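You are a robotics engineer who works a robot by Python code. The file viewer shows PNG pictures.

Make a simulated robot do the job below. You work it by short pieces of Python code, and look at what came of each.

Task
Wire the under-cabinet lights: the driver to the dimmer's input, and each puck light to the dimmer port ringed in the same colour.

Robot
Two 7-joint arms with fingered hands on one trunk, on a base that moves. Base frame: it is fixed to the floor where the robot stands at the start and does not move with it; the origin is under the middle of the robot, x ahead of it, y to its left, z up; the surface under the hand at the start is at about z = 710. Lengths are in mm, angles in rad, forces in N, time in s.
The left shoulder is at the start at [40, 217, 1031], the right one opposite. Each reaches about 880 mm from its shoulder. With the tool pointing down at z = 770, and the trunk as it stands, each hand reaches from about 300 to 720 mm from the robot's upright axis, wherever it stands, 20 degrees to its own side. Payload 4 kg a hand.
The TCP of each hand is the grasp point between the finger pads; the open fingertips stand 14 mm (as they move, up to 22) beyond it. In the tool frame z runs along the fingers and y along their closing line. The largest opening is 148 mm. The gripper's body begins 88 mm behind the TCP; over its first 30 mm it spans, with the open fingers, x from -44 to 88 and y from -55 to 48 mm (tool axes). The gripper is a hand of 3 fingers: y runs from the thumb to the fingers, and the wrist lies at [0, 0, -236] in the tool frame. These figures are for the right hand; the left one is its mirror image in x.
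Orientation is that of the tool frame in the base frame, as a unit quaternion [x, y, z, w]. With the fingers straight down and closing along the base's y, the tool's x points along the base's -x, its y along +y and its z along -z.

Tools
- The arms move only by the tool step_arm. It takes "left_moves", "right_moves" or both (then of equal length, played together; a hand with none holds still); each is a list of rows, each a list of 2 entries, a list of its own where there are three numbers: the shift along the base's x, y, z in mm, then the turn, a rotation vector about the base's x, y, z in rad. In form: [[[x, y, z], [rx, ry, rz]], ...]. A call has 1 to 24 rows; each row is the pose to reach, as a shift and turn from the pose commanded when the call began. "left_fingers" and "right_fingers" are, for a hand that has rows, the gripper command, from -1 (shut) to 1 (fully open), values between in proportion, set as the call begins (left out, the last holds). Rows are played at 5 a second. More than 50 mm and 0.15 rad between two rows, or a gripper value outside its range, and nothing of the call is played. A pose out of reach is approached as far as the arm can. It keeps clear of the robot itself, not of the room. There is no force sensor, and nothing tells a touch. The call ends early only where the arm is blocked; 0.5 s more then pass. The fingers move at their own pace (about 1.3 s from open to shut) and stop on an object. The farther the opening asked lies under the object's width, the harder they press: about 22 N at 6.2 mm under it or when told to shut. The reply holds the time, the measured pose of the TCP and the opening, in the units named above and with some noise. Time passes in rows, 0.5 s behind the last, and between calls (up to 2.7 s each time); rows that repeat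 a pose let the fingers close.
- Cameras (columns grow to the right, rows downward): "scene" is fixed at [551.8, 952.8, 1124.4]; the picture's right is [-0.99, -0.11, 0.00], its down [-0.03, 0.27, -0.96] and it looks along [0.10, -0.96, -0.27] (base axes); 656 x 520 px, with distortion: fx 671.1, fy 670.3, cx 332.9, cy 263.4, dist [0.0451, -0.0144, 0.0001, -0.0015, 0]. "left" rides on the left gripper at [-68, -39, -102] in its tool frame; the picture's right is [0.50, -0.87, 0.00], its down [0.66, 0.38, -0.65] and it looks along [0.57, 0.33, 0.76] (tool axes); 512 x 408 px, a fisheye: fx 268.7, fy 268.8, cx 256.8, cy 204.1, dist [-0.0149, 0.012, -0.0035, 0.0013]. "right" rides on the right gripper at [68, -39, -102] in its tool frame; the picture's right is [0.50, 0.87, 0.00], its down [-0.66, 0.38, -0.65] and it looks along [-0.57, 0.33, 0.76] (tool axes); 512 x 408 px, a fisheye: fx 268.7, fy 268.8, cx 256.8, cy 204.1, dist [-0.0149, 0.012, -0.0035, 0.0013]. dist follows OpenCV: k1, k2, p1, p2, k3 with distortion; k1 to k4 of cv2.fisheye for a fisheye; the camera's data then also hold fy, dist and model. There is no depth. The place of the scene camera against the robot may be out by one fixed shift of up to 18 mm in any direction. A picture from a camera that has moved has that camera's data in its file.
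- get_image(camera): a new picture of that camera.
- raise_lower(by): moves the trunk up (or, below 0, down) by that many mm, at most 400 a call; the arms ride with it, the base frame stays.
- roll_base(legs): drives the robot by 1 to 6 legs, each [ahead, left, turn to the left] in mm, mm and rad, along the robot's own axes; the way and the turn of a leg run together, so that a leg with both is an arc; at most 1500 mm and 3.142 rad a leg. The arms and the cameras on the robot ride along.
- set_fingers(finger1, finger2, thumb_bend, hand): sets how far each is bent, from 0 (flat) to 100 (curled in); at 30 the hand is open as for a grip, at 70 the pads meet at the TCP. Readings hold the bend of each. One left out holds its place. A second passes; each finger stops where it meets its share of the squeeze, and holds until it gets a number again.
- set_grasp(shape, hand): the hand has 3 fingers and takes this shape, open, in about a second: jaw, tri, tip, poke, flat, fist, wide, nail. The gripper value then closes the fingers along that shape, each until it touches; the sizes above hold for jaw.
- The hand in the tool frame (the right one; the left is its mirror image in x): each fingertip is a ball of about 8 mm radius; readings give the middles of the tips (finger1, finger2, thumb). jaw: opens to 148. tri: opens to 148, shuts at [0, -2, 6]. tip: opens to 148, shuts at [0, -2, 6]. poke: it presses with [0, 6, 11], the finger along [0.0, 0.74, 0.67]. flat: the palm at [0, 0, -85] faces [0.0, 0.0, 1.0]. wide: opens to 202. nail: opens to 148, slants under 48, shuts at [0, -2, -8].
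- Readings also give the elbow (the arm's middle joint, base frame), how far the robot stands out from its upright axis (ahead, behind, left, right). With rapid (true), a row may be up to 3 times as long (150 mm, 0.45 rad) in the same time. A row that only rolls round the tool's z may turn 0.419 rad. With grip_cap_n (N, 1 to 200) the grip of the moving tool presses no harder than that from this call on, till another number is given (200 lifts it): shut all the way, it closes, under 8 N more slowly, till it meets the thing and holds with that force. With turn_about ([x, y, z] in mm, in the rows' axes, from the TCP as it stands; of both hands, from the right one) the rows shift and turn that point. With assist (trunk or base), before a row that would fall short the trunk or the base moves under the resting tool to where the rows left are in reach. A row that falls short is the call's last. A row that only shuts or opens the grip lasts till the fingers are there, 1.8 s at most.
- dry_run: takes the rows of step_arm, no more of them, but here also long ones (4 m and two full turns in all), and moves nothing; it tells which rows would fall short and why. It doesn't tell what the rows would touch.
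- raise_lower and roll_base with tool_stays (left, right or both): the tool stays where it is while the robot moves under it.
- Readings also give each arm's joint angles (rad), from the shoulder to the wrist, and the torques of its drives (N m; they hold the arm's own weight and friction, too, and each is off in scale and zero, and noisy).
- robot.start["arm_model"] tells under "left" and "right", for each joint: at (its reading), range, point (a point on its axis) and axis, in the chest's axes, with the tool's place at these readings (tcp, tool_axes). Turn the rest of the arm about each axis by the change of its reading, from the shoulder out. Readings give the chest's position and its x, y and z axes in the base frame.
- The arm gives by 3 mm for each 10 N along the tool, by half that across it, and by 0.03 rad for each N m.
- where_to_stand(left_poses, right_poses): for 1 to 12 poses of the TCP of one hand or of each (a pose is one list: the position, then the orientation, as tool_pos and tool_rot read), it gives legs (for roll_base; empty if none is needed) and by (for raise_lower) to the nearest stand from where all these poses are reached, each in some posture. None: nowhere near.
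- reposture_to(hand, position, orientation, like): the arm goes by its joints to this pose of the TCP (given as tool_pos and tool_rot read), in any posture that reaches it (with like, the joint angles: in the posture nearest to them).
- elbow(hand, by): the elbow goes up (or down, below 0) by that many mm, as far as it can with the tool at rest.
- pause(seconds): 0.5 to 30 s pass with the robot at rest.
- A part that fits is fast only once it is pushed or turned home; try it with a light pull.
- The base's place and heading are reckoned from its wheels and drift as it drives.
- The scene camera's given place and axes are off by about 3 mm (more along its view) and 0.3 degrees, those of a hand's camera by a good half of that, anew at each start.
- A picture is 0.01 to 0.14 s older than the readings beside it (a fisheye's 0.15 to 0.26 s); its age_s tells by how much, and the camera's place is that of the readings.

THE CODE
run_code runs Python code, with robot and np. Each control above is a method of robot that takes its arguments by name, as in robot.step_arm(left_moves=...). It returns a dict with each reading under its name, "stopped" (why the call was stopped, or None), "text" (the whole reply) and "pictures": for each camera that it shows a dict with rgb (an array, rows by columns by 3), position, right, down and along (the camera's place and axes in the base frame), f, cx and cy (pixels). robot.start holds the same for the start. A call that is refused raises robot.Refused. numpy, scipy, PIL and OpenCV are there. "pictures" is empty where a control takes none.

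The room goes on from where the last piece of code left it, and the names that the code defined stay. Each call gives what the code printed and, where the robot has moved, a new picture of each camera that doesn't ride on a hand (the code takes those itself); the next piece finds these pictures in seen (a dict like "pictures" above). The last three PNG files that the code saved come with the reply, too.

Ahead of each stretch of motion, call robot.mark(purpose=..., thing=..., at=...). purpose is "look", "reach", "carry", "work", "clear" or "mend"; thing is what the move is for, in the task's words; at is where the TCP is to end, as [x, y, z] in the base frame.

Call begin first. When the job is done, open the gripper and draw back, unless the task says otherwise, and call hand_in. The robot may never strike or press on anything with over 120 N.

Request:
begin()

```text
The code runs in /workdir/runs/start0.
t: 0.0
left_tool_pos: [411.3, 193.0, 982.9]
left_tool_rot: [0.001, 1.0, 0.0, -0.001]
left_gripper_width: 148.0
left_shape: jaw
left_bend: [30.0, 30.0, 30.0]
left_fingertips: [[-69.9, 41.2, 5.0], [71.5, 40.4, 5.8], [-0.3, -82.1, 6.4]]
left_joint angles: [2.042, 0.745, -1.557, 1.967, -1.873, 2.159, -1.059]
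left_joint torques: [10.83, -2.28, 8.75, -2.49, -0.06, -0.1, -0.02]
left_elbow: [297.7, 444.2, 1159.8]
right_tool_pos: [435.5, -123.1, 1076.0]
right_tool_rot: [0.001, 1.0, 0.001, -0.001]
right_gripper_width: 148.0
right_shape: jaw
right_bend: [30.0, 30.0, 30.0]
right_fingertips: [[71.1, 40.5, 5.5], [-71.7, 41.4, 5.8], [0.0, -81.7, 6.1]]
right_joint angles: [2.15, 0.489, -1.497, 1.62, -1.916, 2.377, 1.915]
right_joint torques: [13.98, -2.1, 5.12, -1.64, 0.0, 0.09, -0.14]
right_elbow: [320.5, -359.5, 1216.1]
trunk travel left (down, up): [-200.0, 306.0]
robot x, y, heading: [-0.5, 2.2, 0.001]
stands out: [518.0, 276.0, 506.0, 428.0]
chest position: [4.9, 0.7, 1029.3]
chest axes: [[1.0, 0.0, -0.0043], [0.0, 1.0, -0.0004], [0.0043, 0.0004, 1.0]]
at 0 s; pictures: scene
```

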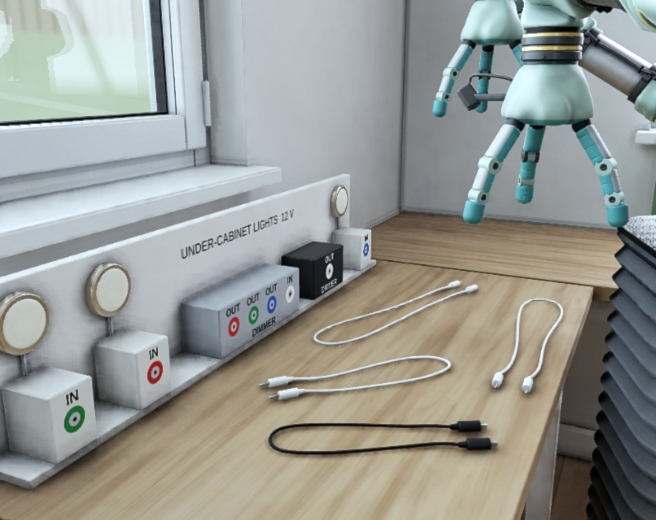

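```python
from PIL import Image
import cv2, json
print(robot.start.keys())
print({k:(v if k!='rgb' else v.shape) for k,v in robot.start['pictures']['scene'].items()})
P={}
for c in ['scene','left','right']:
    r=robot.get_image(camera=c)
    p=r['pictures'][c]; P[c]=p
    print(c,{k:(v if k!='rgb' else v.shape) for k,v in p.items()})
    Image.fromarray(p['rgb']).resize((p['rgb'].shape[1]*2,p['rgb'].shape[0]*2),Image.LANCZOS).save(f'{c}.png')
print(robot.start['arm_model'])
```

```text
dict_keys(['stopped', 'text', 't', 'left_tool_pos', 'left_tool_rot', 'left_gripper_width', 'left_shape', 'left_bend', 'left_fingertips', 'left_joint angles', 'left_joint torques', 'left_elbow', 'right_tool_pos', 'right_tool_rot', 'right_gripper_width', 'right_shape', 'right_bend', 'right_fingertips', 'right_joint angles', 'right_joint torques', 'right_elbow', 'trunk travel left (down, up)', 'robot x, y, heading', 'stands out', 'chest position', 'chest axes', 'pictures', 'arm_model'])
{'position': array([ 551.8,  952.8, 1124.4]), 'right': array([-0.9941, -0.1082,  0.    ]), 'down': array([-0.0295,  0.2707, -0.9622]), 'along': array([ 0.1041, -0.9566, -0.2723]), 'f': 671.1, 'cx': 332.9, 'cy': 263.4, 'fy': 670.3, 'dist': array([ 0.0451, -0.0144,  0.0001, -0.0015,  0.    ]), 'model': 'radial', 'age_s': 0.077, 'rgb': (520, 656, 3)}
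scene {'position': array([ 551.8,  952.8, 1124.4]), 'right': array([-0.9941, -0.1082,  0.    ]), 'down': array([-0.0295,  0.2707, -0.9622]), 'along': array([ 0.1041, -0.9566, -0.2723]), 'f': 671.1, 'cx': 332.9, 'cy': 263.4, 'fy': 670.3, 'dist': array([ 0.0451, -0.0144,  0.0001, -0.0015,  0.    ]), 'model': 'radial', 'age_s': 0.077, 'rgb': (520, 656, 3)}
left {'position': array([ 477.6,  154.5, 1084.7]), 'right': array([-0.4986, -0.8667,  0.0011]), 'down': array([-0.6557,  0.378 ,  0.6536]), 'along': array([-0.5669,  0.3252, -0.7569]), 'f': 268.7, 'cx': 256.8, 'cy': 204.1, 'fy': 268.8, 'dist': array([-0.0149,  0.012 , -0.0035,  0.0013]), 'model': 'fisheye', 'age_s': 0.208, 'rgb': (408, 512, 3)}
right {'position': array([ 366.6, -162.3, 1178.2]), 'right': array([-0.497 ,  0.8678,  0.0022]), 'down': array([0.6579, 0.3751, 0.653 ]), 'along': array([ 0.5658,  0.3261, -0.7573]), 'f': 268.7, 'cx': 256.8, 'cy': 204.1, 'fy': 268.8, 'dist': array([-0.0149,  0.012 , -0.0035,  0.0013]), 'model': 'fisheye', 'age_s': 0.225, 'rgb': (408, 512, 3)}
{'left': {'at': [2.04204, 0.7456, -1.55596, 1.96786, -1.87291, 2.15967, -1.05941], 'range': [[-1.15192, 2.96706], [-0.40143, 2.56563], [-2.56563, 2.56563], [0.03491, 2.51327], [-2.86234, 2.86234], [-2.86234, 2.86234], [-3.00197, 3.00197]], 'point': [[35.6, 146.0, 1.0], [35.6, 216.2, 1.1], [107.2, 290.5, 37.9], [292.1, 441.8, 133.7], [343.5, 368.5, 161.8], [399.7, 191.0, 193.5], [400.1, 191.0, 138.5]], 'axis': [[0.0, -1.0, -0.0004], [-0.4579, -0.0003, 0.889], [-0.6532, -0.6782, -0.3367], [0.4667, -0.0105, -0.8843], [-0.2973, 0.9399, -0.1681], [0.4197, 0.755, 0.5038], [-0.0076, -0.0005, 1.0]], 'slides': [False, False, False, False, False, False, False], 'tcp': [401.5, 191.1, -42.1], 'tool_axes': [[-1.0, -0.0004, -0.0076], [-0.0004, 1.0, 0.0005],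 [0.0076, 0.0005, -1.0]]}, 'right': {'at': [2.15077, 0.48817, -1.49767, 1.62054, -1.91672, 2.37714, 1.91498], 'range': [[-1.15192, 2.96706], [-0.40143, 2.56563], [-2.56563, 2.56563], [0.03491, 2.51327], [-2.86234, 2.86234], [-2.86234, 2.86234], [-3.00197, 3.00197]], 'point': [[35.6, -146.8, 0.9], [35.6, -217.0, 0.9], [116.3, -268.4, 54.3], [315.1, -361.8, 188.4], [365.6, -294.4, 229.7], [424.7, -123.8, 285.4], [425.0, -123.7, 230.4]], 'axis': [[0.0, -1.0, -0.0004], [0.5516, 0.0003, -0.8341], [0.7367, -0.4692, 0.487], [-0.5788, -0.0649, 0.8129], [0.3128, 0.9029, 0.2948], [-0.2871, 0.8168, -0.5004], [0.0064, 0.002, -1.0]], 'slides': [False, False, False, False, False, False, False], 'tcp': [426.2, -123.3, 49.7], 'tool_axes': [[-1.0, 0.0023, -0.0064], [0.0023, 1.0, 0.002], [0.0064, 0.002, -1.0]]}}
at 0 s; pictures: scene.png, left.png, right.png
```

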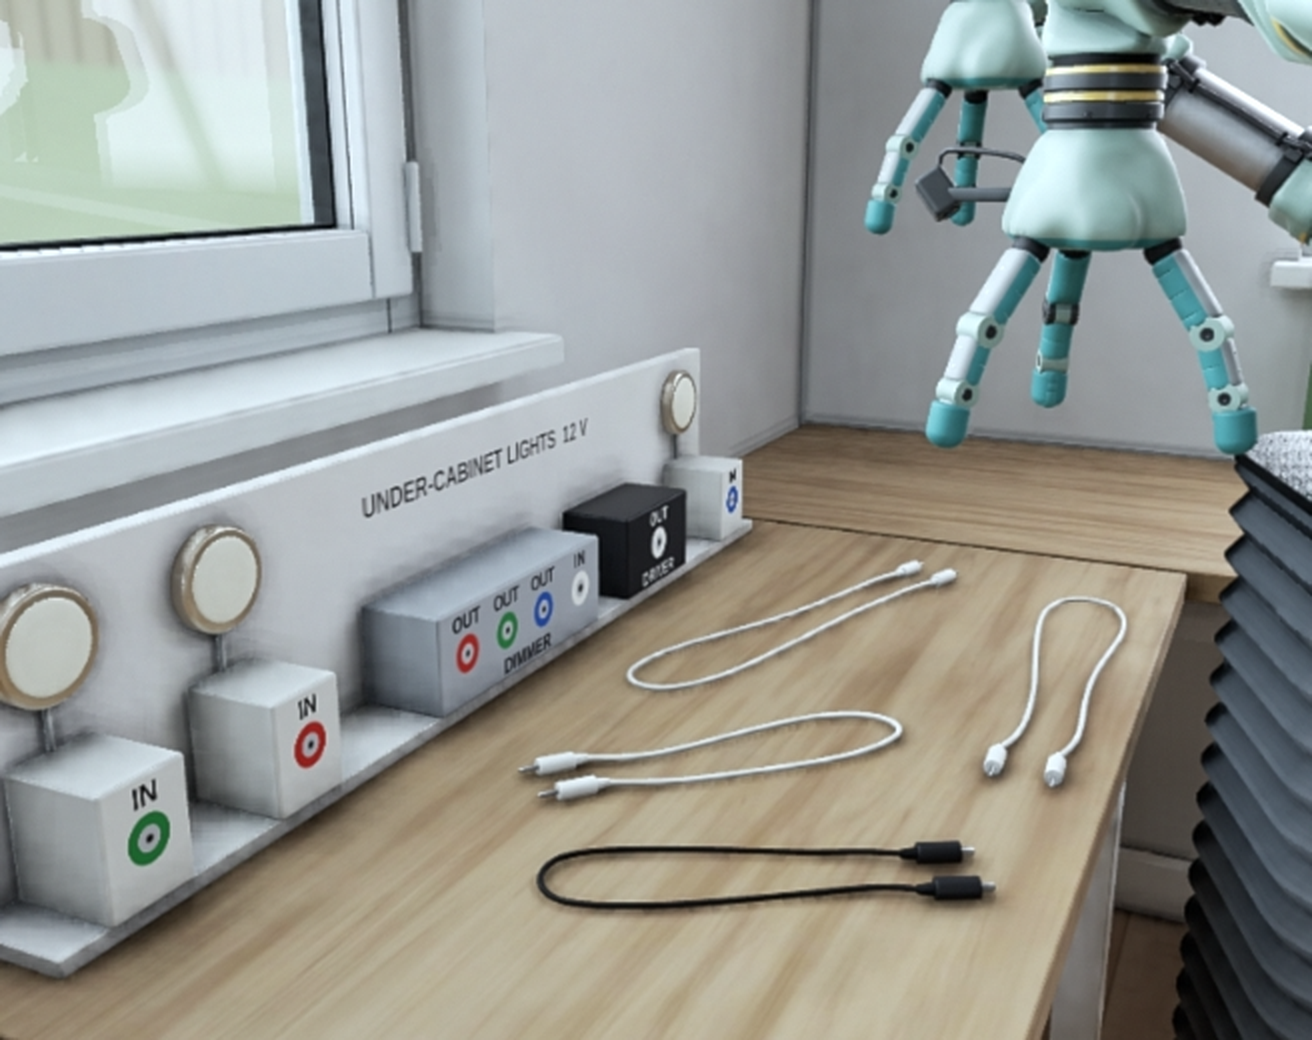

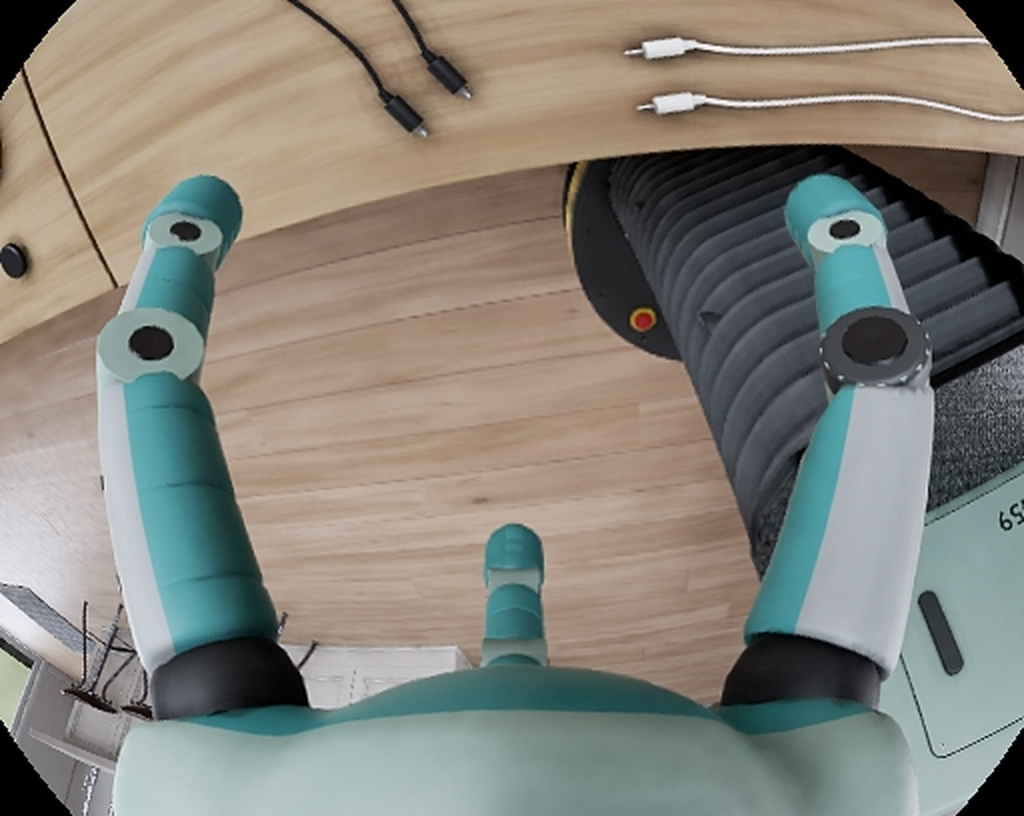

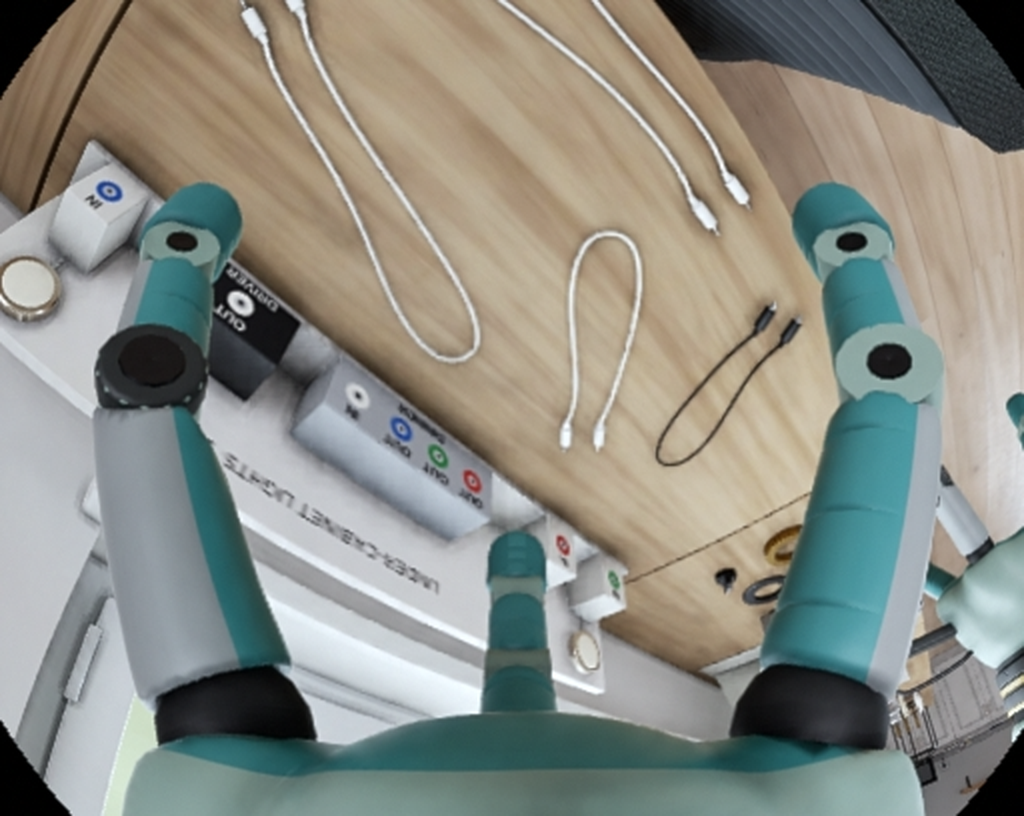

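```python
from scipy.spatial.transform import Rotation as Rot
from scipy.optimize import least_squares
def camR(p): return np.array([p['right'],p['down'],p['along']],float)
def ray(p,uv):
    K=np.array([[p['f'],0,p['cx']],[0,p['fy'],p['cy']],[0,0,1.]])
    uv=np.array(uv,float).reshape(-1,1,2)
    if p['model']=='fisheye':
        xd=(uv[:,0,0]-p['cx'])/p['f']; yd=(uv[:,0,1]-p['cy'])/p['fy']
        td=np.hypot(xd,yd); th=td.copy(); k=p['dist']
        for _ in range(20):
            th=td/(1+k[0]*th**2+k[1]*th**4+k[2]*th**6+k[3]*th**8)
        s=np.sin(th)/np.maximum(td,1e-9)
        d=np.stack([xd*s,yd*s,np.cos(th)],1)
    else:
        n=cv2.undistortPoints(uv,K,np.array(p['dist'],float)).reshape(-1,2)
        d=np.c_[n,np.ones(len(n))]; d/=np.linalg.norm(d,axis=1)[:,None]
    d=d@camR(p)
    return d[0] if len(d)==1 else d
def proj(p,X):
    X=np.array(X,float).reshape(-1,3)
    c=(X-np.array(p['position']))@camR(p).T
    k=p['dist']
    if p['model']=='fisheye':
        r=np.hypot(c[:,0],c[:,1]); th=np.arctan2(r,c[:,2])
        td=th*(1+k[0]*th**2+k[1]*th**4+k[2]*th**6+k[3]*th**8)
        x=c[:,0]/np.maximum(r,1e-9)*td; y=c[:,1]/np.maximum(r,1e-9)*td
    else:
        a=c[:,0]/c[:,2]; b=c[:,1]/c[:,2]; r2=a*a+b*b
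        f=1+k[0]*r2+k[1]*r2**2+k[4]*r2**3
        x=a*f+2*k[2]*a*b+k[3]*(r2+2*a*a); y=b*f+k[2]*(r2+2*b*b)+2*k[3]*a*b
    o=np.stack([x*p['f']+p['cx'],y*p['fy']+p['cy']],1)
    return o[0] if len(o)==1 else o
def onplane(p,uv,z,ax=2):
    d=ray(p,uv); o=np.array(p['position'],float)
    return o+d*(z-o[ax])/d[ax]
def tri(obs):
    A=np.zeros((3,3));b=np.zeros(3)
    for p,uv in obs:
        d=ray(p,uv);M=np.eye(3)-np.outer(d,d);A+=M;b+=M@np.array(p['position'],float)
    X=np.linalg.solve(A,b)
    return X,[np.round(proj(p,X)-np.array(uv),1) for p,uv in obs]
from PIL import ImageDraw
def crop(p,box,s,name,pts=None,grid=10):
    x0,y0,x1,y1=box
    im=Image.fromarray(p['rgb']).crop(box).resize(((x1-x0)*s,(y1-y0)*s),Image.BICUBIC)
    d=ImageDraw.Draw(im)
    if grid:
        for x in range((x0//grid+1)*grid,x1,grid):
            X=(x-x0+.5)*s; d.line([X,0,X,6],fill=(255,0,0)); d.text((X-8,8),str(x),fill=(255,0,0))
        for y in range((y0//grid+1)*grid,y1,grid):
            Y=(y-y0+.5)*s; d.line([0,Y,6,Y],fill=(255,0,0)); d.text((8,Y-5),str(y),fill=(255,0,0))
    if pts is not None:
        for u,v in np.array(pts).reshape(-1,2):
            X=(u-x0+.5)*s;Y=(v-y0+.5)*s
            d.line([X-5,Y,X+5,Y],fill=(255,0,255)); d.line([X,Y-5,X,Y+5],fill=(255,0,255))
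    if name: im.save(name)
    return im
np.set_printoptions(precision=2,suppress=True)
P0=dict(P)
crop(P['scene'],(40,220,400,460),4,'a.png',grid=20)
crop(P['scene'],(240,260,580,470),4,'b.png',grid=20)
crop(P['right'],(20,0,420,330),3,'c.png',grid=20)
```

```text
at 0 s; pictures: a.png, b.png, c.png
```

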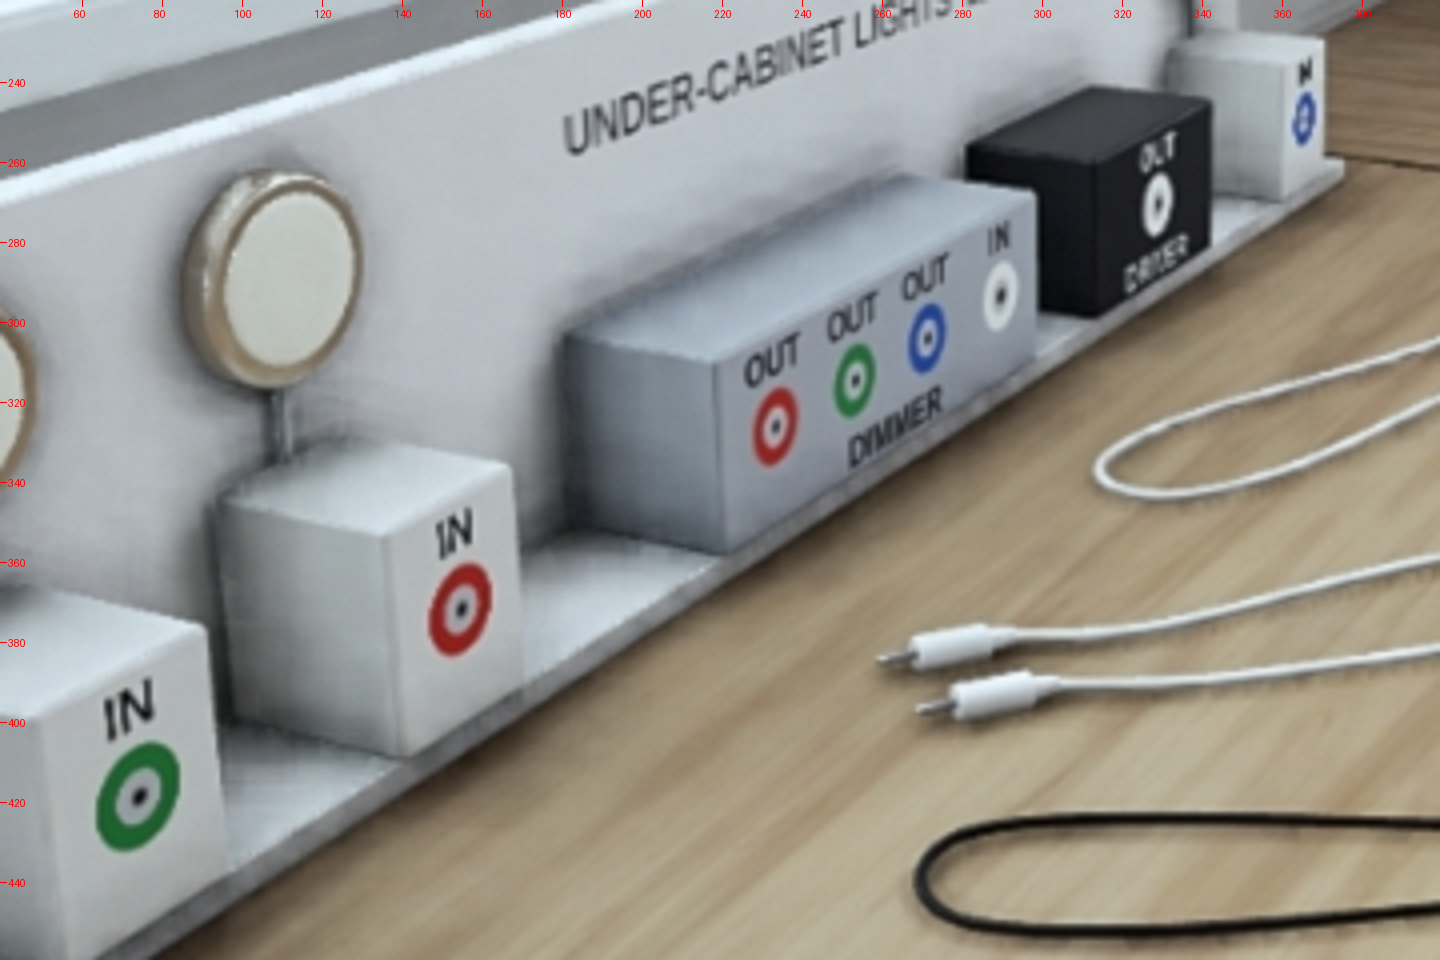

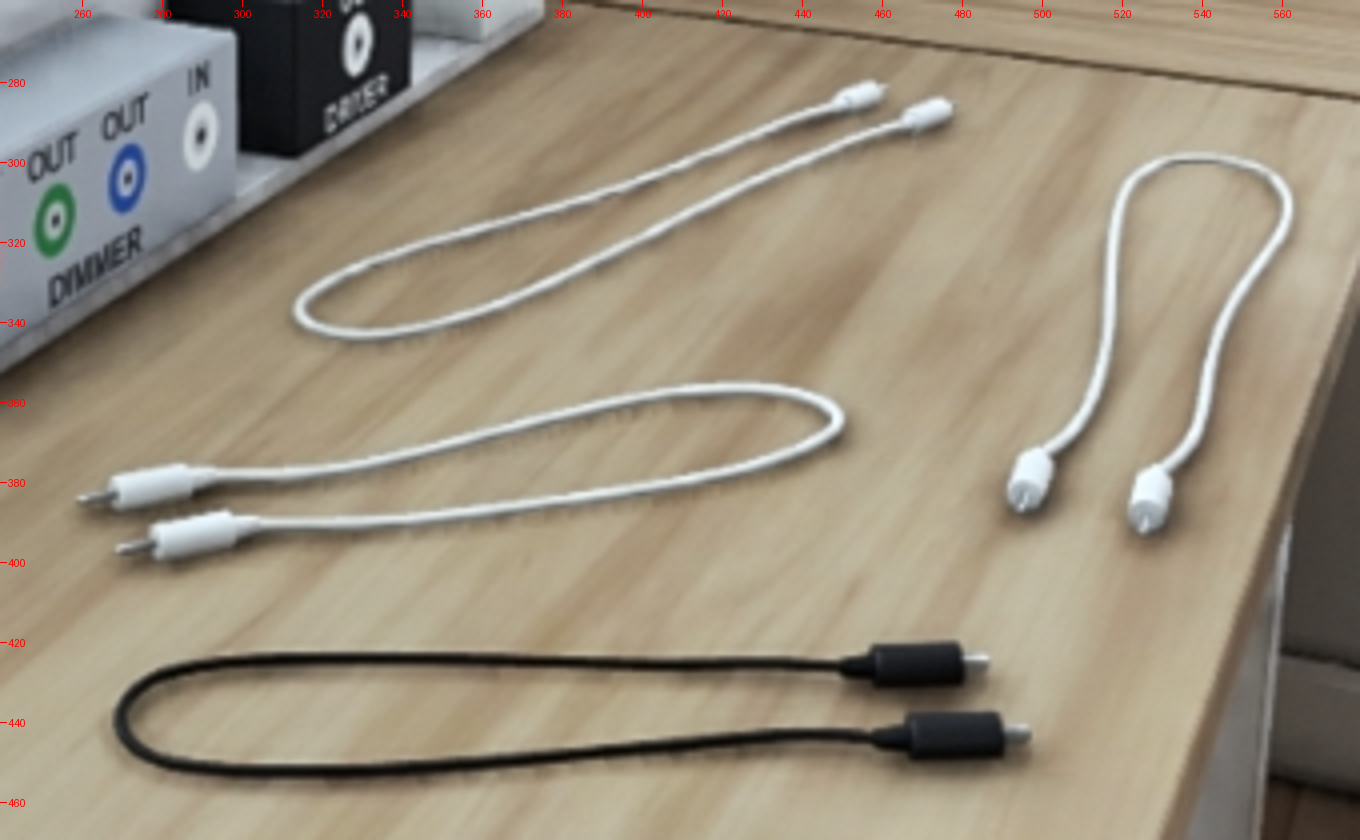

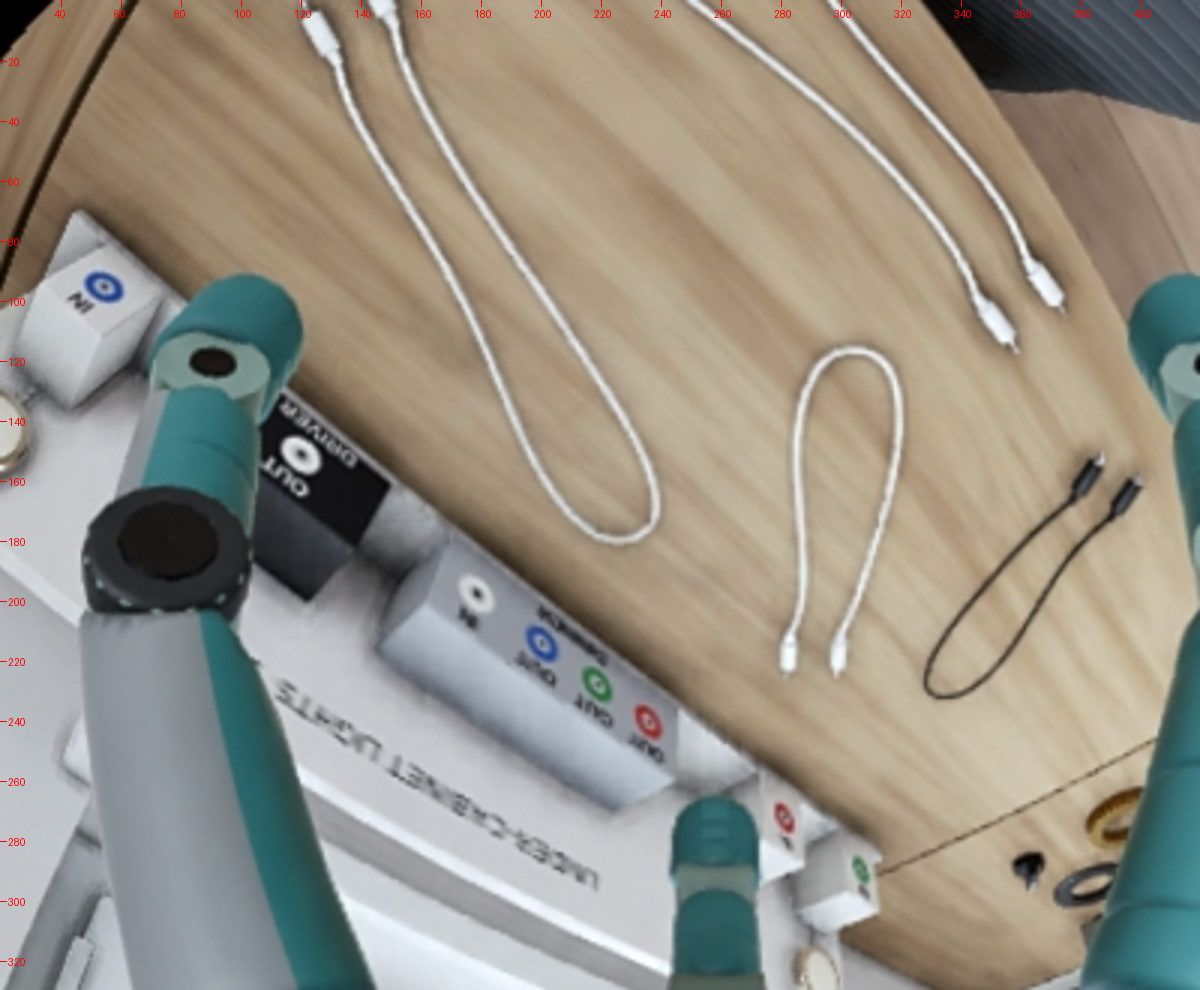

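```python
def A(X,Y): return (40+X/4-.5,220+Y/4-.5)
def B(X,Y): return (240+X/4-.5,260+Y/4-.5)
def C(X,Y): return (20+X/3-.5,Y/3-.5)
def L(X,Y): return (X/2-.5,Y/2-.5)
S=P0['scene'];Rr=P0['right'];Ll=P0['left']
obs={'Pg':(A(139,796),C(861,870)),'Pr':(A(461,608),C(784,818)),'Dr':(A(775,426),C(648,721)),'Dg':(A(855,380),C(597,684)),'Db':(A(927,338),C(541,644)),'Din':(A(1000,296),C(476,594)),'Drv':(A(1157,204),C(301,455)),'Pb':(A(1304,118),C(104,287))}
port={}
for k,(a,b) in obs.items():
    X,e=tri([(S,a),(Rr,b)]); port[k]=X; print(k,X,e)
print('plugs')
for k,o in {'M1':[(S,B(152,486)),(Rr,C(789,652))],'M2':[(S,B(194,534)),(Rr,C(839,652))],
 'K1':[(S,B(917,663)),(Rr,C(1088,477)),(Ll,L(446,73))],'K2':[(S,B(954,735)),(Rr,C(1127,497)),(Ll,L(404,114))],
 'N1':[(S,B(1031,475)),(Rr,C(996,321)),(Ll,L(664,48))],'N2':[(S,B(1151,494)),(Rr,C(1045,285)),(Ll,L(673,102))],
 'F1':[(S,B(860,95)),(Rr,C(321,32))]}.items():
    print(k,*tri(o))
    if len(o)==3: print('   ',*tri(o[1:]))
```

```text
Pg [904.22 320.78 758.59] [array([0.6, 0.6]), array([-0.1,  0.3])]
Pr [860.54 196.88 759.23] [array([0.4, 0.4]), array([-0.1,  0.2])]
Dr [801.93  29.99 758.88] [array([0.4, 0.3]), array([-0.1,  0.3])]
Dg [783.4  -22.13 759.11] [array([0.3, 0.2]), array([-0.1,  0.2])]
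Db [765.53 -74.7  759.32] [array([ 0., -0.]), array([-0.,  0.])]
Din [ 745.11 -132.73  759.03] [array([0.1, 0. ]), array([-0.,  0.])]
Drv [ 693.75 -278.93  759.23] [array([0.1, 0. ]), array([-0.1,  0.1])]
Pb [ 633.53 -450.58  759.37] [array([0.1, 0. ]), array([-0.1,  0.1])]
plugs
M1 [720.05 111.99 712.29] [array([0.4, 0.3]), array([-0.1,  0.3])]
M2 [699.4  146.96 712.8 ] [array([0.3, 0.2]), array([-0.1,  0.2])]
K1 [469.37 208.35 713.34] [array([-1.7,  0.2]), array([-0.7,  0.8]), array([1.5, 2.6])]
    [470.69 209.79 709.93] [array([-1.2,  0.7]), array([0.4, 2.2])]
K2 [462.04 248.3  713.58] [array([-1.6, -0.1]), array([-0.5,  0.1]), array([0.6, 1.9])]
    [462.96 248.55 712.99] [array([-0.8,  0.3]), array([0.2, 1.4])]
N1 [418.56  72.43 713.13] [array([-1.4,  0.5]), array([-0.2,  0.7]), array([1.3, 2. ])]
    [419.45  72.93 709.86] [array([-0.9,  0.5]), array([0.1, 1.4])]
N2 [380.28  83.52 713.28] [array([-1.9,  0.6]), array([-0.4,  0.6]), array([1.3, 2.4])]
    [381.2   84.03 710.11] [array([-1.1,  0.6]), array([0.1, 1.7])]
F1 [ 447.16 -368.48  714.  ] [array([-0.1, -0. ]), array([ 0. , -0.1])]
at 0 s; pictures: none, as the robot has not moved
```

```python
PP=np.array(list(port.values()))
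c0=PP.mean(0); u,s,vt=np.linalg.svd(PP[:,:2]-c0[:2]); t=vt[0]*np.sign(vt[0][1]); 
T=np.array([t[0],t[1],0]); N=np.array([t[1],-t[0],0]); Z=np.array([0,0,1.])
BF=np.array([N,T,Z]); yawB=np.arctan2(N[1],N[0]); print('yaw',np.degrees(yawB))
for k in port: print(k,BF@port[k])
def onpl(p,uv,nrm,d0):
    d=ray(p,uv);o=np.array(p['position'],float); return o+d*(d0-o@nrm)/(d@nrm)
nf=np.mean(PP@N)
for nm,uv in {'Pr top near':A(387,533),'Pr top far':A(510,464),'Pr bot near':A(400,757),'D top near':A(714,360),'D top far':A(1036,190),'D bot':A(724,553),'Drv top near':A(1092,160),'Drv top far':A(1212,99)}.items():
    print(nm,BF@onpl(S,uv,N,nf))
zt=(onpl(S,A(387,533),N,nf))[2]
print('back',BF@onplane(S,A(220,500),zt),BF@onplane(S,A(563,333),onpl(S,A(714,360),N,nf)[2]))
nb=(BF@onplane(S,A(220,500),zt))[0]
print('board top',BF@onpl(S,(349,175),N,nb),BF@onpl(S,A(0,200),N,nb))
print('puck',BF@onpl(S,A(290,280),N,nb-12))
print('edge',[BF@onplane(S,uv,707) for uv in [(593,287),(555,400),(519,518)]])
def length(pts):
    X=np.array([onplane(S,B(*q),709) for q in pts]); return np.linalg.norm(np.diff(X,axis=0),axis=1).sum(), (X@BF.T)[:,:2].round(0).tolist()
print('K',length([(870,665),(700,665),(400,657),(250,660),(160,678),(120,718),(160,760),(300,771),(500,763),(750,738),(905,738)]))
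print('M',length([(195,478),(330,470),(500,430),(650,394),(740,386),(815,397),(840,420),(790,458),(680,485),(450,517),(238,523)]))
print('N',length([(1045,452),(1085,410),(1108,330),(1115,220),(1140,172),(1200,157),(1260,172),(1288,210),(1230,310),(1205,410),(1165,468)]))
print('F',length([(840,102),(750,135),(620,188),(450,238),(340,275),(298,312),(330,332),(390,334),(520,295),(700,208),(830,148),(905,122)]))
for nm,pts in {'K1':[(840,666),(872,664),(962,662),(990,661)],'K2':[(873,739),(906,737),(1004,734),(1032,734)],'M1':[(215,477),(192,479),(113,493),(78,500)],'M2':[(260,523),(236,526),(155,541),(116,548)]}.items():
    X=np.array([onplane(S,B(*q),713.5) for q in pts]); print(nm,np.linalg.norm(np.diff(X,axis=0),axis=1), np.degrees(np.arctan2(*(X[-1]-X[0])[1::-1])))
crop(S,(430,405,510,460),14,'a.png'); crop(S,(250,365,330,410),14,'b.png'); crop(Ll,(180,0,380,80),7,'c.png')
```

```text
yaw -19.327260137725276
Pg [747.1  601.97 758.59]
Pr [746.88 470.59 759.23]
Dr [746.81 293.71 758.88]
Dg [746.57 238.39 759.11]
Db [747.11 182.87 759.32]
Din [747.05 121.35 759.03]
Drv [746.97 -33.6  759.23]
Pb [ 746.95 -215.51  759.37]
Pr top near [746.93 500.92 797.33]
Pr top far [746.93 443.46 798.77]
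Pr bot near [746.93 503.18 723.4 ]
D top near [746.93 330.79 797.72]
D top far [746.93  88.04 798.04]
D bot [746.93 330.28 722.54]
Drv top near [746.93  34.43 798.31]
Drv top far [746.93 -96.1  797.26]
back [811.47 502.67 797.33] [814.26 330.02 797.72]
board top [ 811.47 -269.39  908.61] [811.47 569.8  912.69]
puck [799.47 477.3  863.71]
edge [array([ 290.85, -317.78,  707.  ]), array([289.19, 223.85, 707.  ]), array([285.71, 493.56, 707.  ])]
K (np.float64(487.7165605323884), [[387.0, 350.0], [433.0, 373.0], [518.0, 408.0], [559.0, 430.0], [578.0, 451.0], [578.0, 476.0], [555.0, 491.0], [517.0, 479.0], [467.0, 450.0], [407.0, 406.0], [366.0, 387.0]])
M (np.float64(516.4450409084892), [[636.0, 325.0], [596.0, 299.0], [555.0, 242.0], [516.0, 188.0], [488.0, 166.0], [459.0, 163.0], [445.0, 179.0], [452.0, 219.0], [480.0, 257.0], [543.0, 315.0], [606.0, 350.0]])
N (np.float64(754.2582460925795), [[371.0, 174.0], [365.0, 131.0], [373.0, 48.0], [395.0, -83.0], [396.0, -154.0], [375.0, -189.0], [346.0, -179.0], [327.0, -130.0], [332.0, 5.0], [325.0, 111.0], [330.0, 169.0]])
F (np.float64(821.3025832592631), [[554.0, -199.0], [579.0, -128.0], [609.0, -27.0], [653.0, 67.0], [677.0, 128.0], [674.0, 172.0], [653.0, 186.0], [630.0, 177.0], [599.0, 116.0], [567.0, -17.0], [538.0, -126.0], [515.0, -181.0]])
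K1 [ 9.96 27.49  8.63] -169.68532527665803
K2 [ 9.74 28.57  8.05] -170.02155221086522
M1 [ 8.08 28.63 12.65] 27.40473404660091
M2 [ 8.26 28.45 13.4 ] 27.219258225471073
at 0 s; pictures: a.png, b.png, c.png
```

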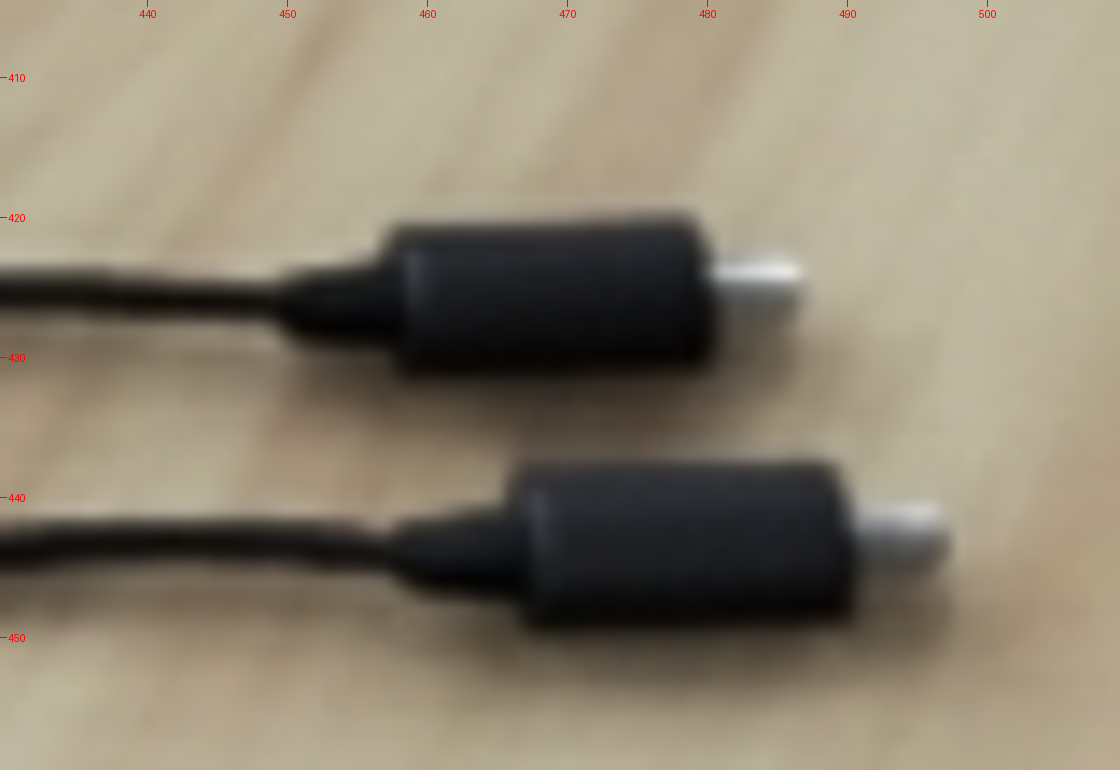

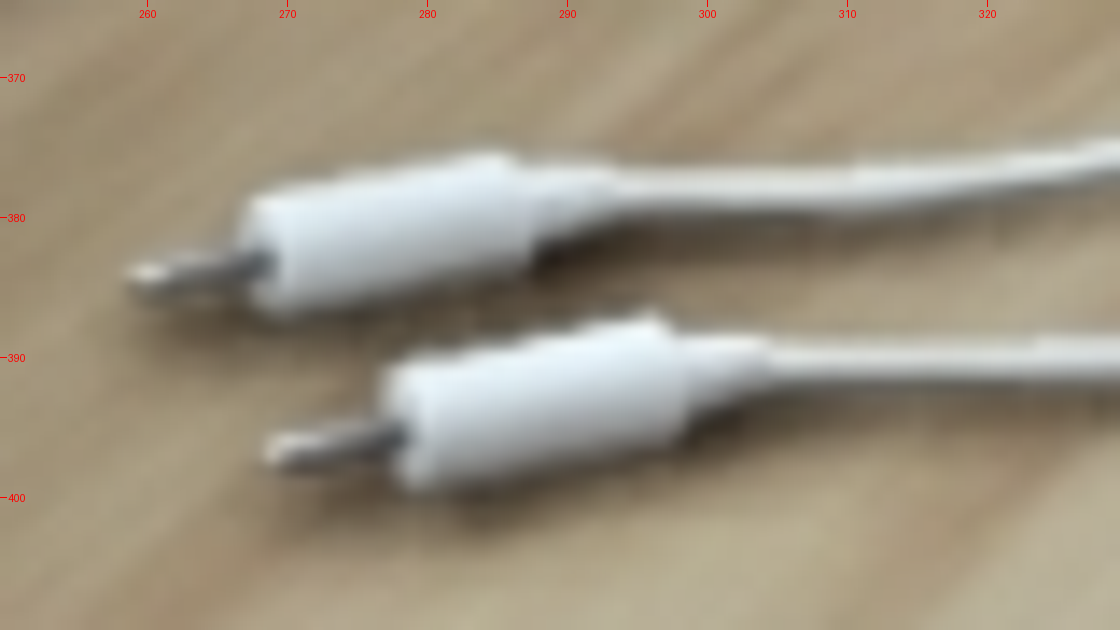

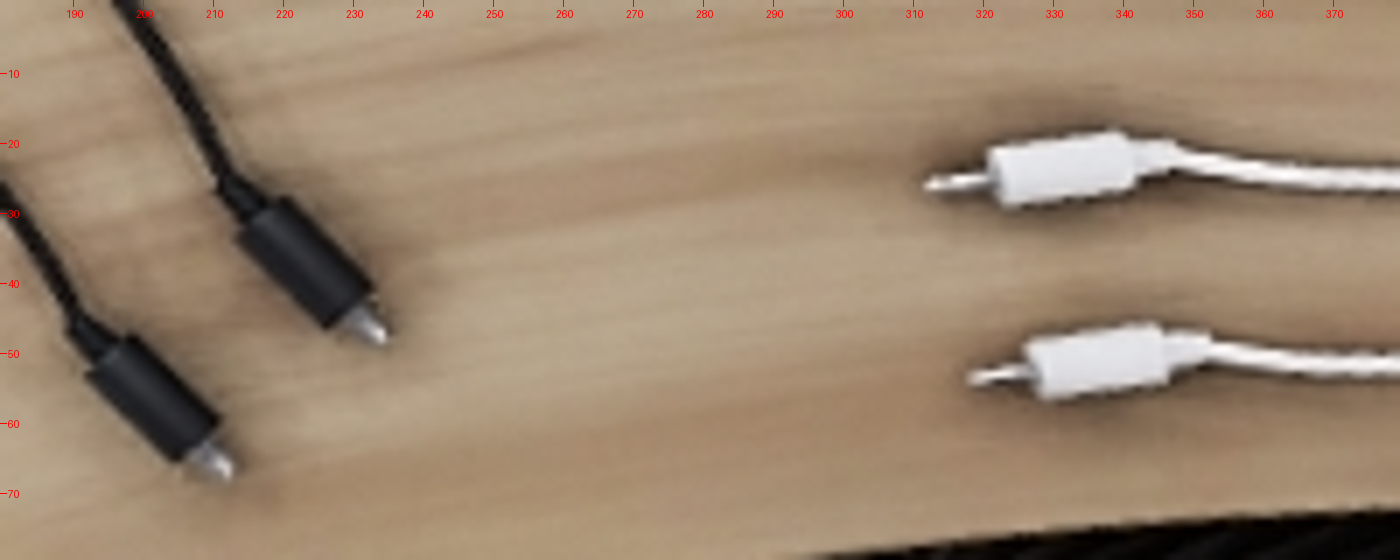

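```python
AM=robot.start['arm_model']
def fk(h,q,full=False):
    m=AM[h]; R=np.eye(3); p=np.zeros(3); pts=[];axs=[]
    for i in range(7):
        a=np.array(m['axis'][i]);a=a/np.linalg.norm(a); c=np.array(m['point'][i])
        pts.append(R@c+p); axs.append(R@a)
        th=q[i]-m['at'][i]; Kx=np.array([[0,-a[2],a[1]],[a[2],0,-a[0]],[-a[1],a[0],0]])
        Ri=np.eye(3)+np.sin(th)*Kx+(1-np.cos(th))*Kx@Kx
        p=p+R@(c-Ri@c); R=R@Ri
    pos=R@np.array(m['tcp'])+p; Rt=R@np.array(m['tool_axes']).T
    return (pos,Rt,np.array(pts),np.array(axs)) if full else (pos,Rt)
def Rz(a): return Rot.from_rotvec([0,0,a]).as_matrix()
def uvec(h): return np.array([-0.866025 if h=='right' else 0.866025,0.5,0])   # toward spare finger2, tool axes
def gripR(h,head,al):
    # head: plug heading (base), al: tilt
    f=np.array([np.cos(head),np.sin(head),0]); z=f*np.sin(al)-Z*np.cos(al); uu=f*np.cos(al)+Z*np.sin(al)
    ut=uvec(h); zt=np.array([0,0,1.])
    return np.array([uu,np.cross(z,uu),z]).T@np.array([ut,np.cross(zt,ut),zt])
def pinch_t(h): return -8.4*uvec(h)+np.array([0,0,6.])
def ik(h,pos,R,q0,w=0.0,iters=60):
    q=np.array(q0,float); rg=np.array(AM[h]['range']); lo=rg[:,0]+.05; hi=rg[:,1]-.05
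    for it in range(iters):
        p,Rt,pts,axs=fk(h,q,True)
        e=np.r_[(pos-p)/200,Rot.from_matrix(R@Rt.T).as_rotvec()]
        if np.linalg.norm(e)<1e-3: return q,True
        J=np.r_[np.cross(axs,p-pts).T/200,axs.T]
        free=np.ones(7)
        for _ in range(3):
            Jf=J*free; dq=Jf.T@np.linalg.solve(Jf@Jf.T+0.003*np.eye(6),e)
            bad=((q<=lo+1e-6)&(dq<0))|((q>=hi-1e-6)&(dq>0))
            if not bad.any(): break
            free[bad]=0
        dq*=min(1,0.4/np.abs(dq).max()); q=np.clip(q+dq,lo,hi)
    return q,False
def tochest(stand,pos,R):
    x,y,a,zc=stand; Rb=Rz(a); return Rb.T@(pos-np.array([x,y,zc]))-np.array([5,0,0]),Rb.T@R
def bpose(h,n,t,z,headB,al=np.radians(42)):
    R=gripR(h,np.radians(headB)+yawB,al); return BF.T@np.array([n,t,z])-R@pinch_t(h),R
picks={'M1':(642,344,714,46.6),'M2':(611,370,714,46.6),'K1':(374,352,714,-150.7),'K2':(354,387,714,-150.7),'N1':(371,207,714,92),'N2':(331,205,714,92),'F1':(544,-200,714,-110),'F2':(505,-200,714,-110)}
ins={k:(727,port[k]@T,759,0) for k in port}
def follow(h,stand,seq,q0=None,nst=12,via=None):
    q=np.array(AM[h]['at'] if q0 is None else q0); out=[]
    for pos,R in seq:
        pc,Rc=tochest(stand,pos,R); p0,R0=fk(h,q); rv=Rot.from_matrix(Rc@R0.T).as_rotvec(); ok=True
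        for s in np.linspace(0,1,nst+1)[1:]:
            q,o=ik(h,p0+(pc-p0)*s,Rot.from_rotvec(rv*s).as_matrix()@R0,q,iters=30); ok&=o
        out.append((q.copy(),ok,o,fk(h,q,True)[2][3]))
    return out
for st_n,st_t in [(20,190)]:
  xy=BF.T@np.array([st_n,st_t,0]); stand=(xy[0],xy[1],yawB,1029)
  for h in ['left','right']:
    for k,v in {**ins,**picks}.items():
        o=follow(h,stand,[bpose(h,600,300 if h=='left' else 0,800,0),bpose(h,*v)])
        print(h,k,o[-1][1],o[-1][2],o[-1][0],o[-1][3].round(0))
```

```text
left Pg False False [ 1.86  0.77 -2.52  1.37 -2.31  0.37 -2.95] [306. 457.  57.]
left Pr True True [ 1.85  0.58 -2.41  1.46 -2.3   0.61 -2.95] [345. 400.  68.]
left Dr True True [ 1.74  0.29 -2.18  1.42 -2.42  0.96 -2.9 ] [391. 296.  45.]
left Dg True True [ 1.72  0.16 -2.15  1.34 -2.4   1.02 -2.9 ] [398. 250.  39.]
left Db True True [ 1.69  0.03 -2.12  1.22 -2.36  1.06 -2.93] [401. 202.  30.]
left Din True True [ 1.68 -0.15 -2.19  1.03 -2.22  1.03 -2.95] [392. 136.  26.]
left Drv False False [ 1.51 -0.35 -1.95  0.78 -2.48  1.05 -2.95] [368.  64. -28.]
left Pb False False [ 1.39 -0.35 -1.73  0.85 -2.66  0.85 -2.95] [362.  63. -61.]
left M1 True True [ 1.68  0.14 -2.23  1.46 -2.5   1.64 -2.39] [400. 245.  26.]
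left M2 True True [ 1.72  0.23 -2.25  1.64 -2.56  1.68 -2.31] [395. 276.  36.]
left K1 False False [ 1.67  0.41 -2.52  1.29 -2.81 -1.77 -2.95] [378. 345.  12.]
left K2 False False [ 1.65  0.5  -2.52  1.3  -2.81 -1.84 -2.95] [366. 375.   5.]
left N1 True True [ 1.56 -0.21 -2.    1.61 -2.28  2.36 -1.65] [387. 114. -15.]
left N2 True True [ 1.51 -0.22 -1.96  1.72 -2.29  2.4  -1.53] [385. 109. -28.]
left F1 False False [ 1.63 -0.35 -2.37  1.03 -2.81 -0.37 -2.67] [372.  71.  -0.]
left F2 False False [ 1.71 -0.35 -2.52  1.2  -2.29 -0.4  -2.95] [372.  74.  26.]
right Pg False False [ 1.41 -0.35 -1.58  0.68 -2.41  0.81  2.95] [364. -63. -52.]
right Pr False False [ 1.3  -0.35 -1.41  0.76 -2.81  1.17  2.95] [358. -63. -82.]
right Dr False True [ 1.4  -0.18 -1.56  0.87 -2.8   1.39  2.93] [ 385. -123.  -59.]
right Dg False False [ 1.41 -0.   -1.58  1.09 -2.81  1.42  2.95] [ 396. -185.  -58.]
right Db False False [ 1.41  0.15 -1.58  1.25 -2.81  1.43  2.95] [ 396. -241.  -58.]
right Din False True [ 1.4   0.3  -1.57  1.37 -2.81  1.4   2.93] [ 388. -297.  -59.]
right Drv True True [ 1.36  0.64 -1.5   1.48 -2.69  1.24  2.78] [ 340. -411.  -62.]
right Pb True True [ 1.33  0.9  -1.45  1.3  -2.31  0.95  2.4 ] [ 280. -484.  -54.]
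right M1 True True [ 1.29  0.06 -1.56  1.27 -2.45  0.96  2.41] [ 388. -208.  -97.]
right M2 False True [ 1.31  0.02 -1.61  1.35 -2.55  1.01  2.55] [ 389. -195.  -94.]
right K1 False False [ 1.24 -0.35 -1.35  0.08 -2.81  2.81  2.95] [353. -64. -98.]
right K2 False False [ 1.21 -0.35 -1.26  0.08 -2.81  2.81  2.95] [ 351.  -64. -107.]
right N1 True True [ 1.37  0.64 -1.82  2.21 -2.14  0.76  1.94] [ 339. -411.  -68.]
right N2 True True [ 1.33  0.65 -1.83  2.35 -2.35  0.82  2.11] [ 334. -414.  -78.]
right F1 False False [ 1.36  0.11 -1.53  0.08 -2.81  2.46  2.95] [ 394. -226.  -73.]
right F2 False False [ 1.33  0.11 -1.61  0.08 -2.81  2.55  2.95] [ 391. -227.  -87.]
at 0 s; pictures: none, as the robot has not moved
```

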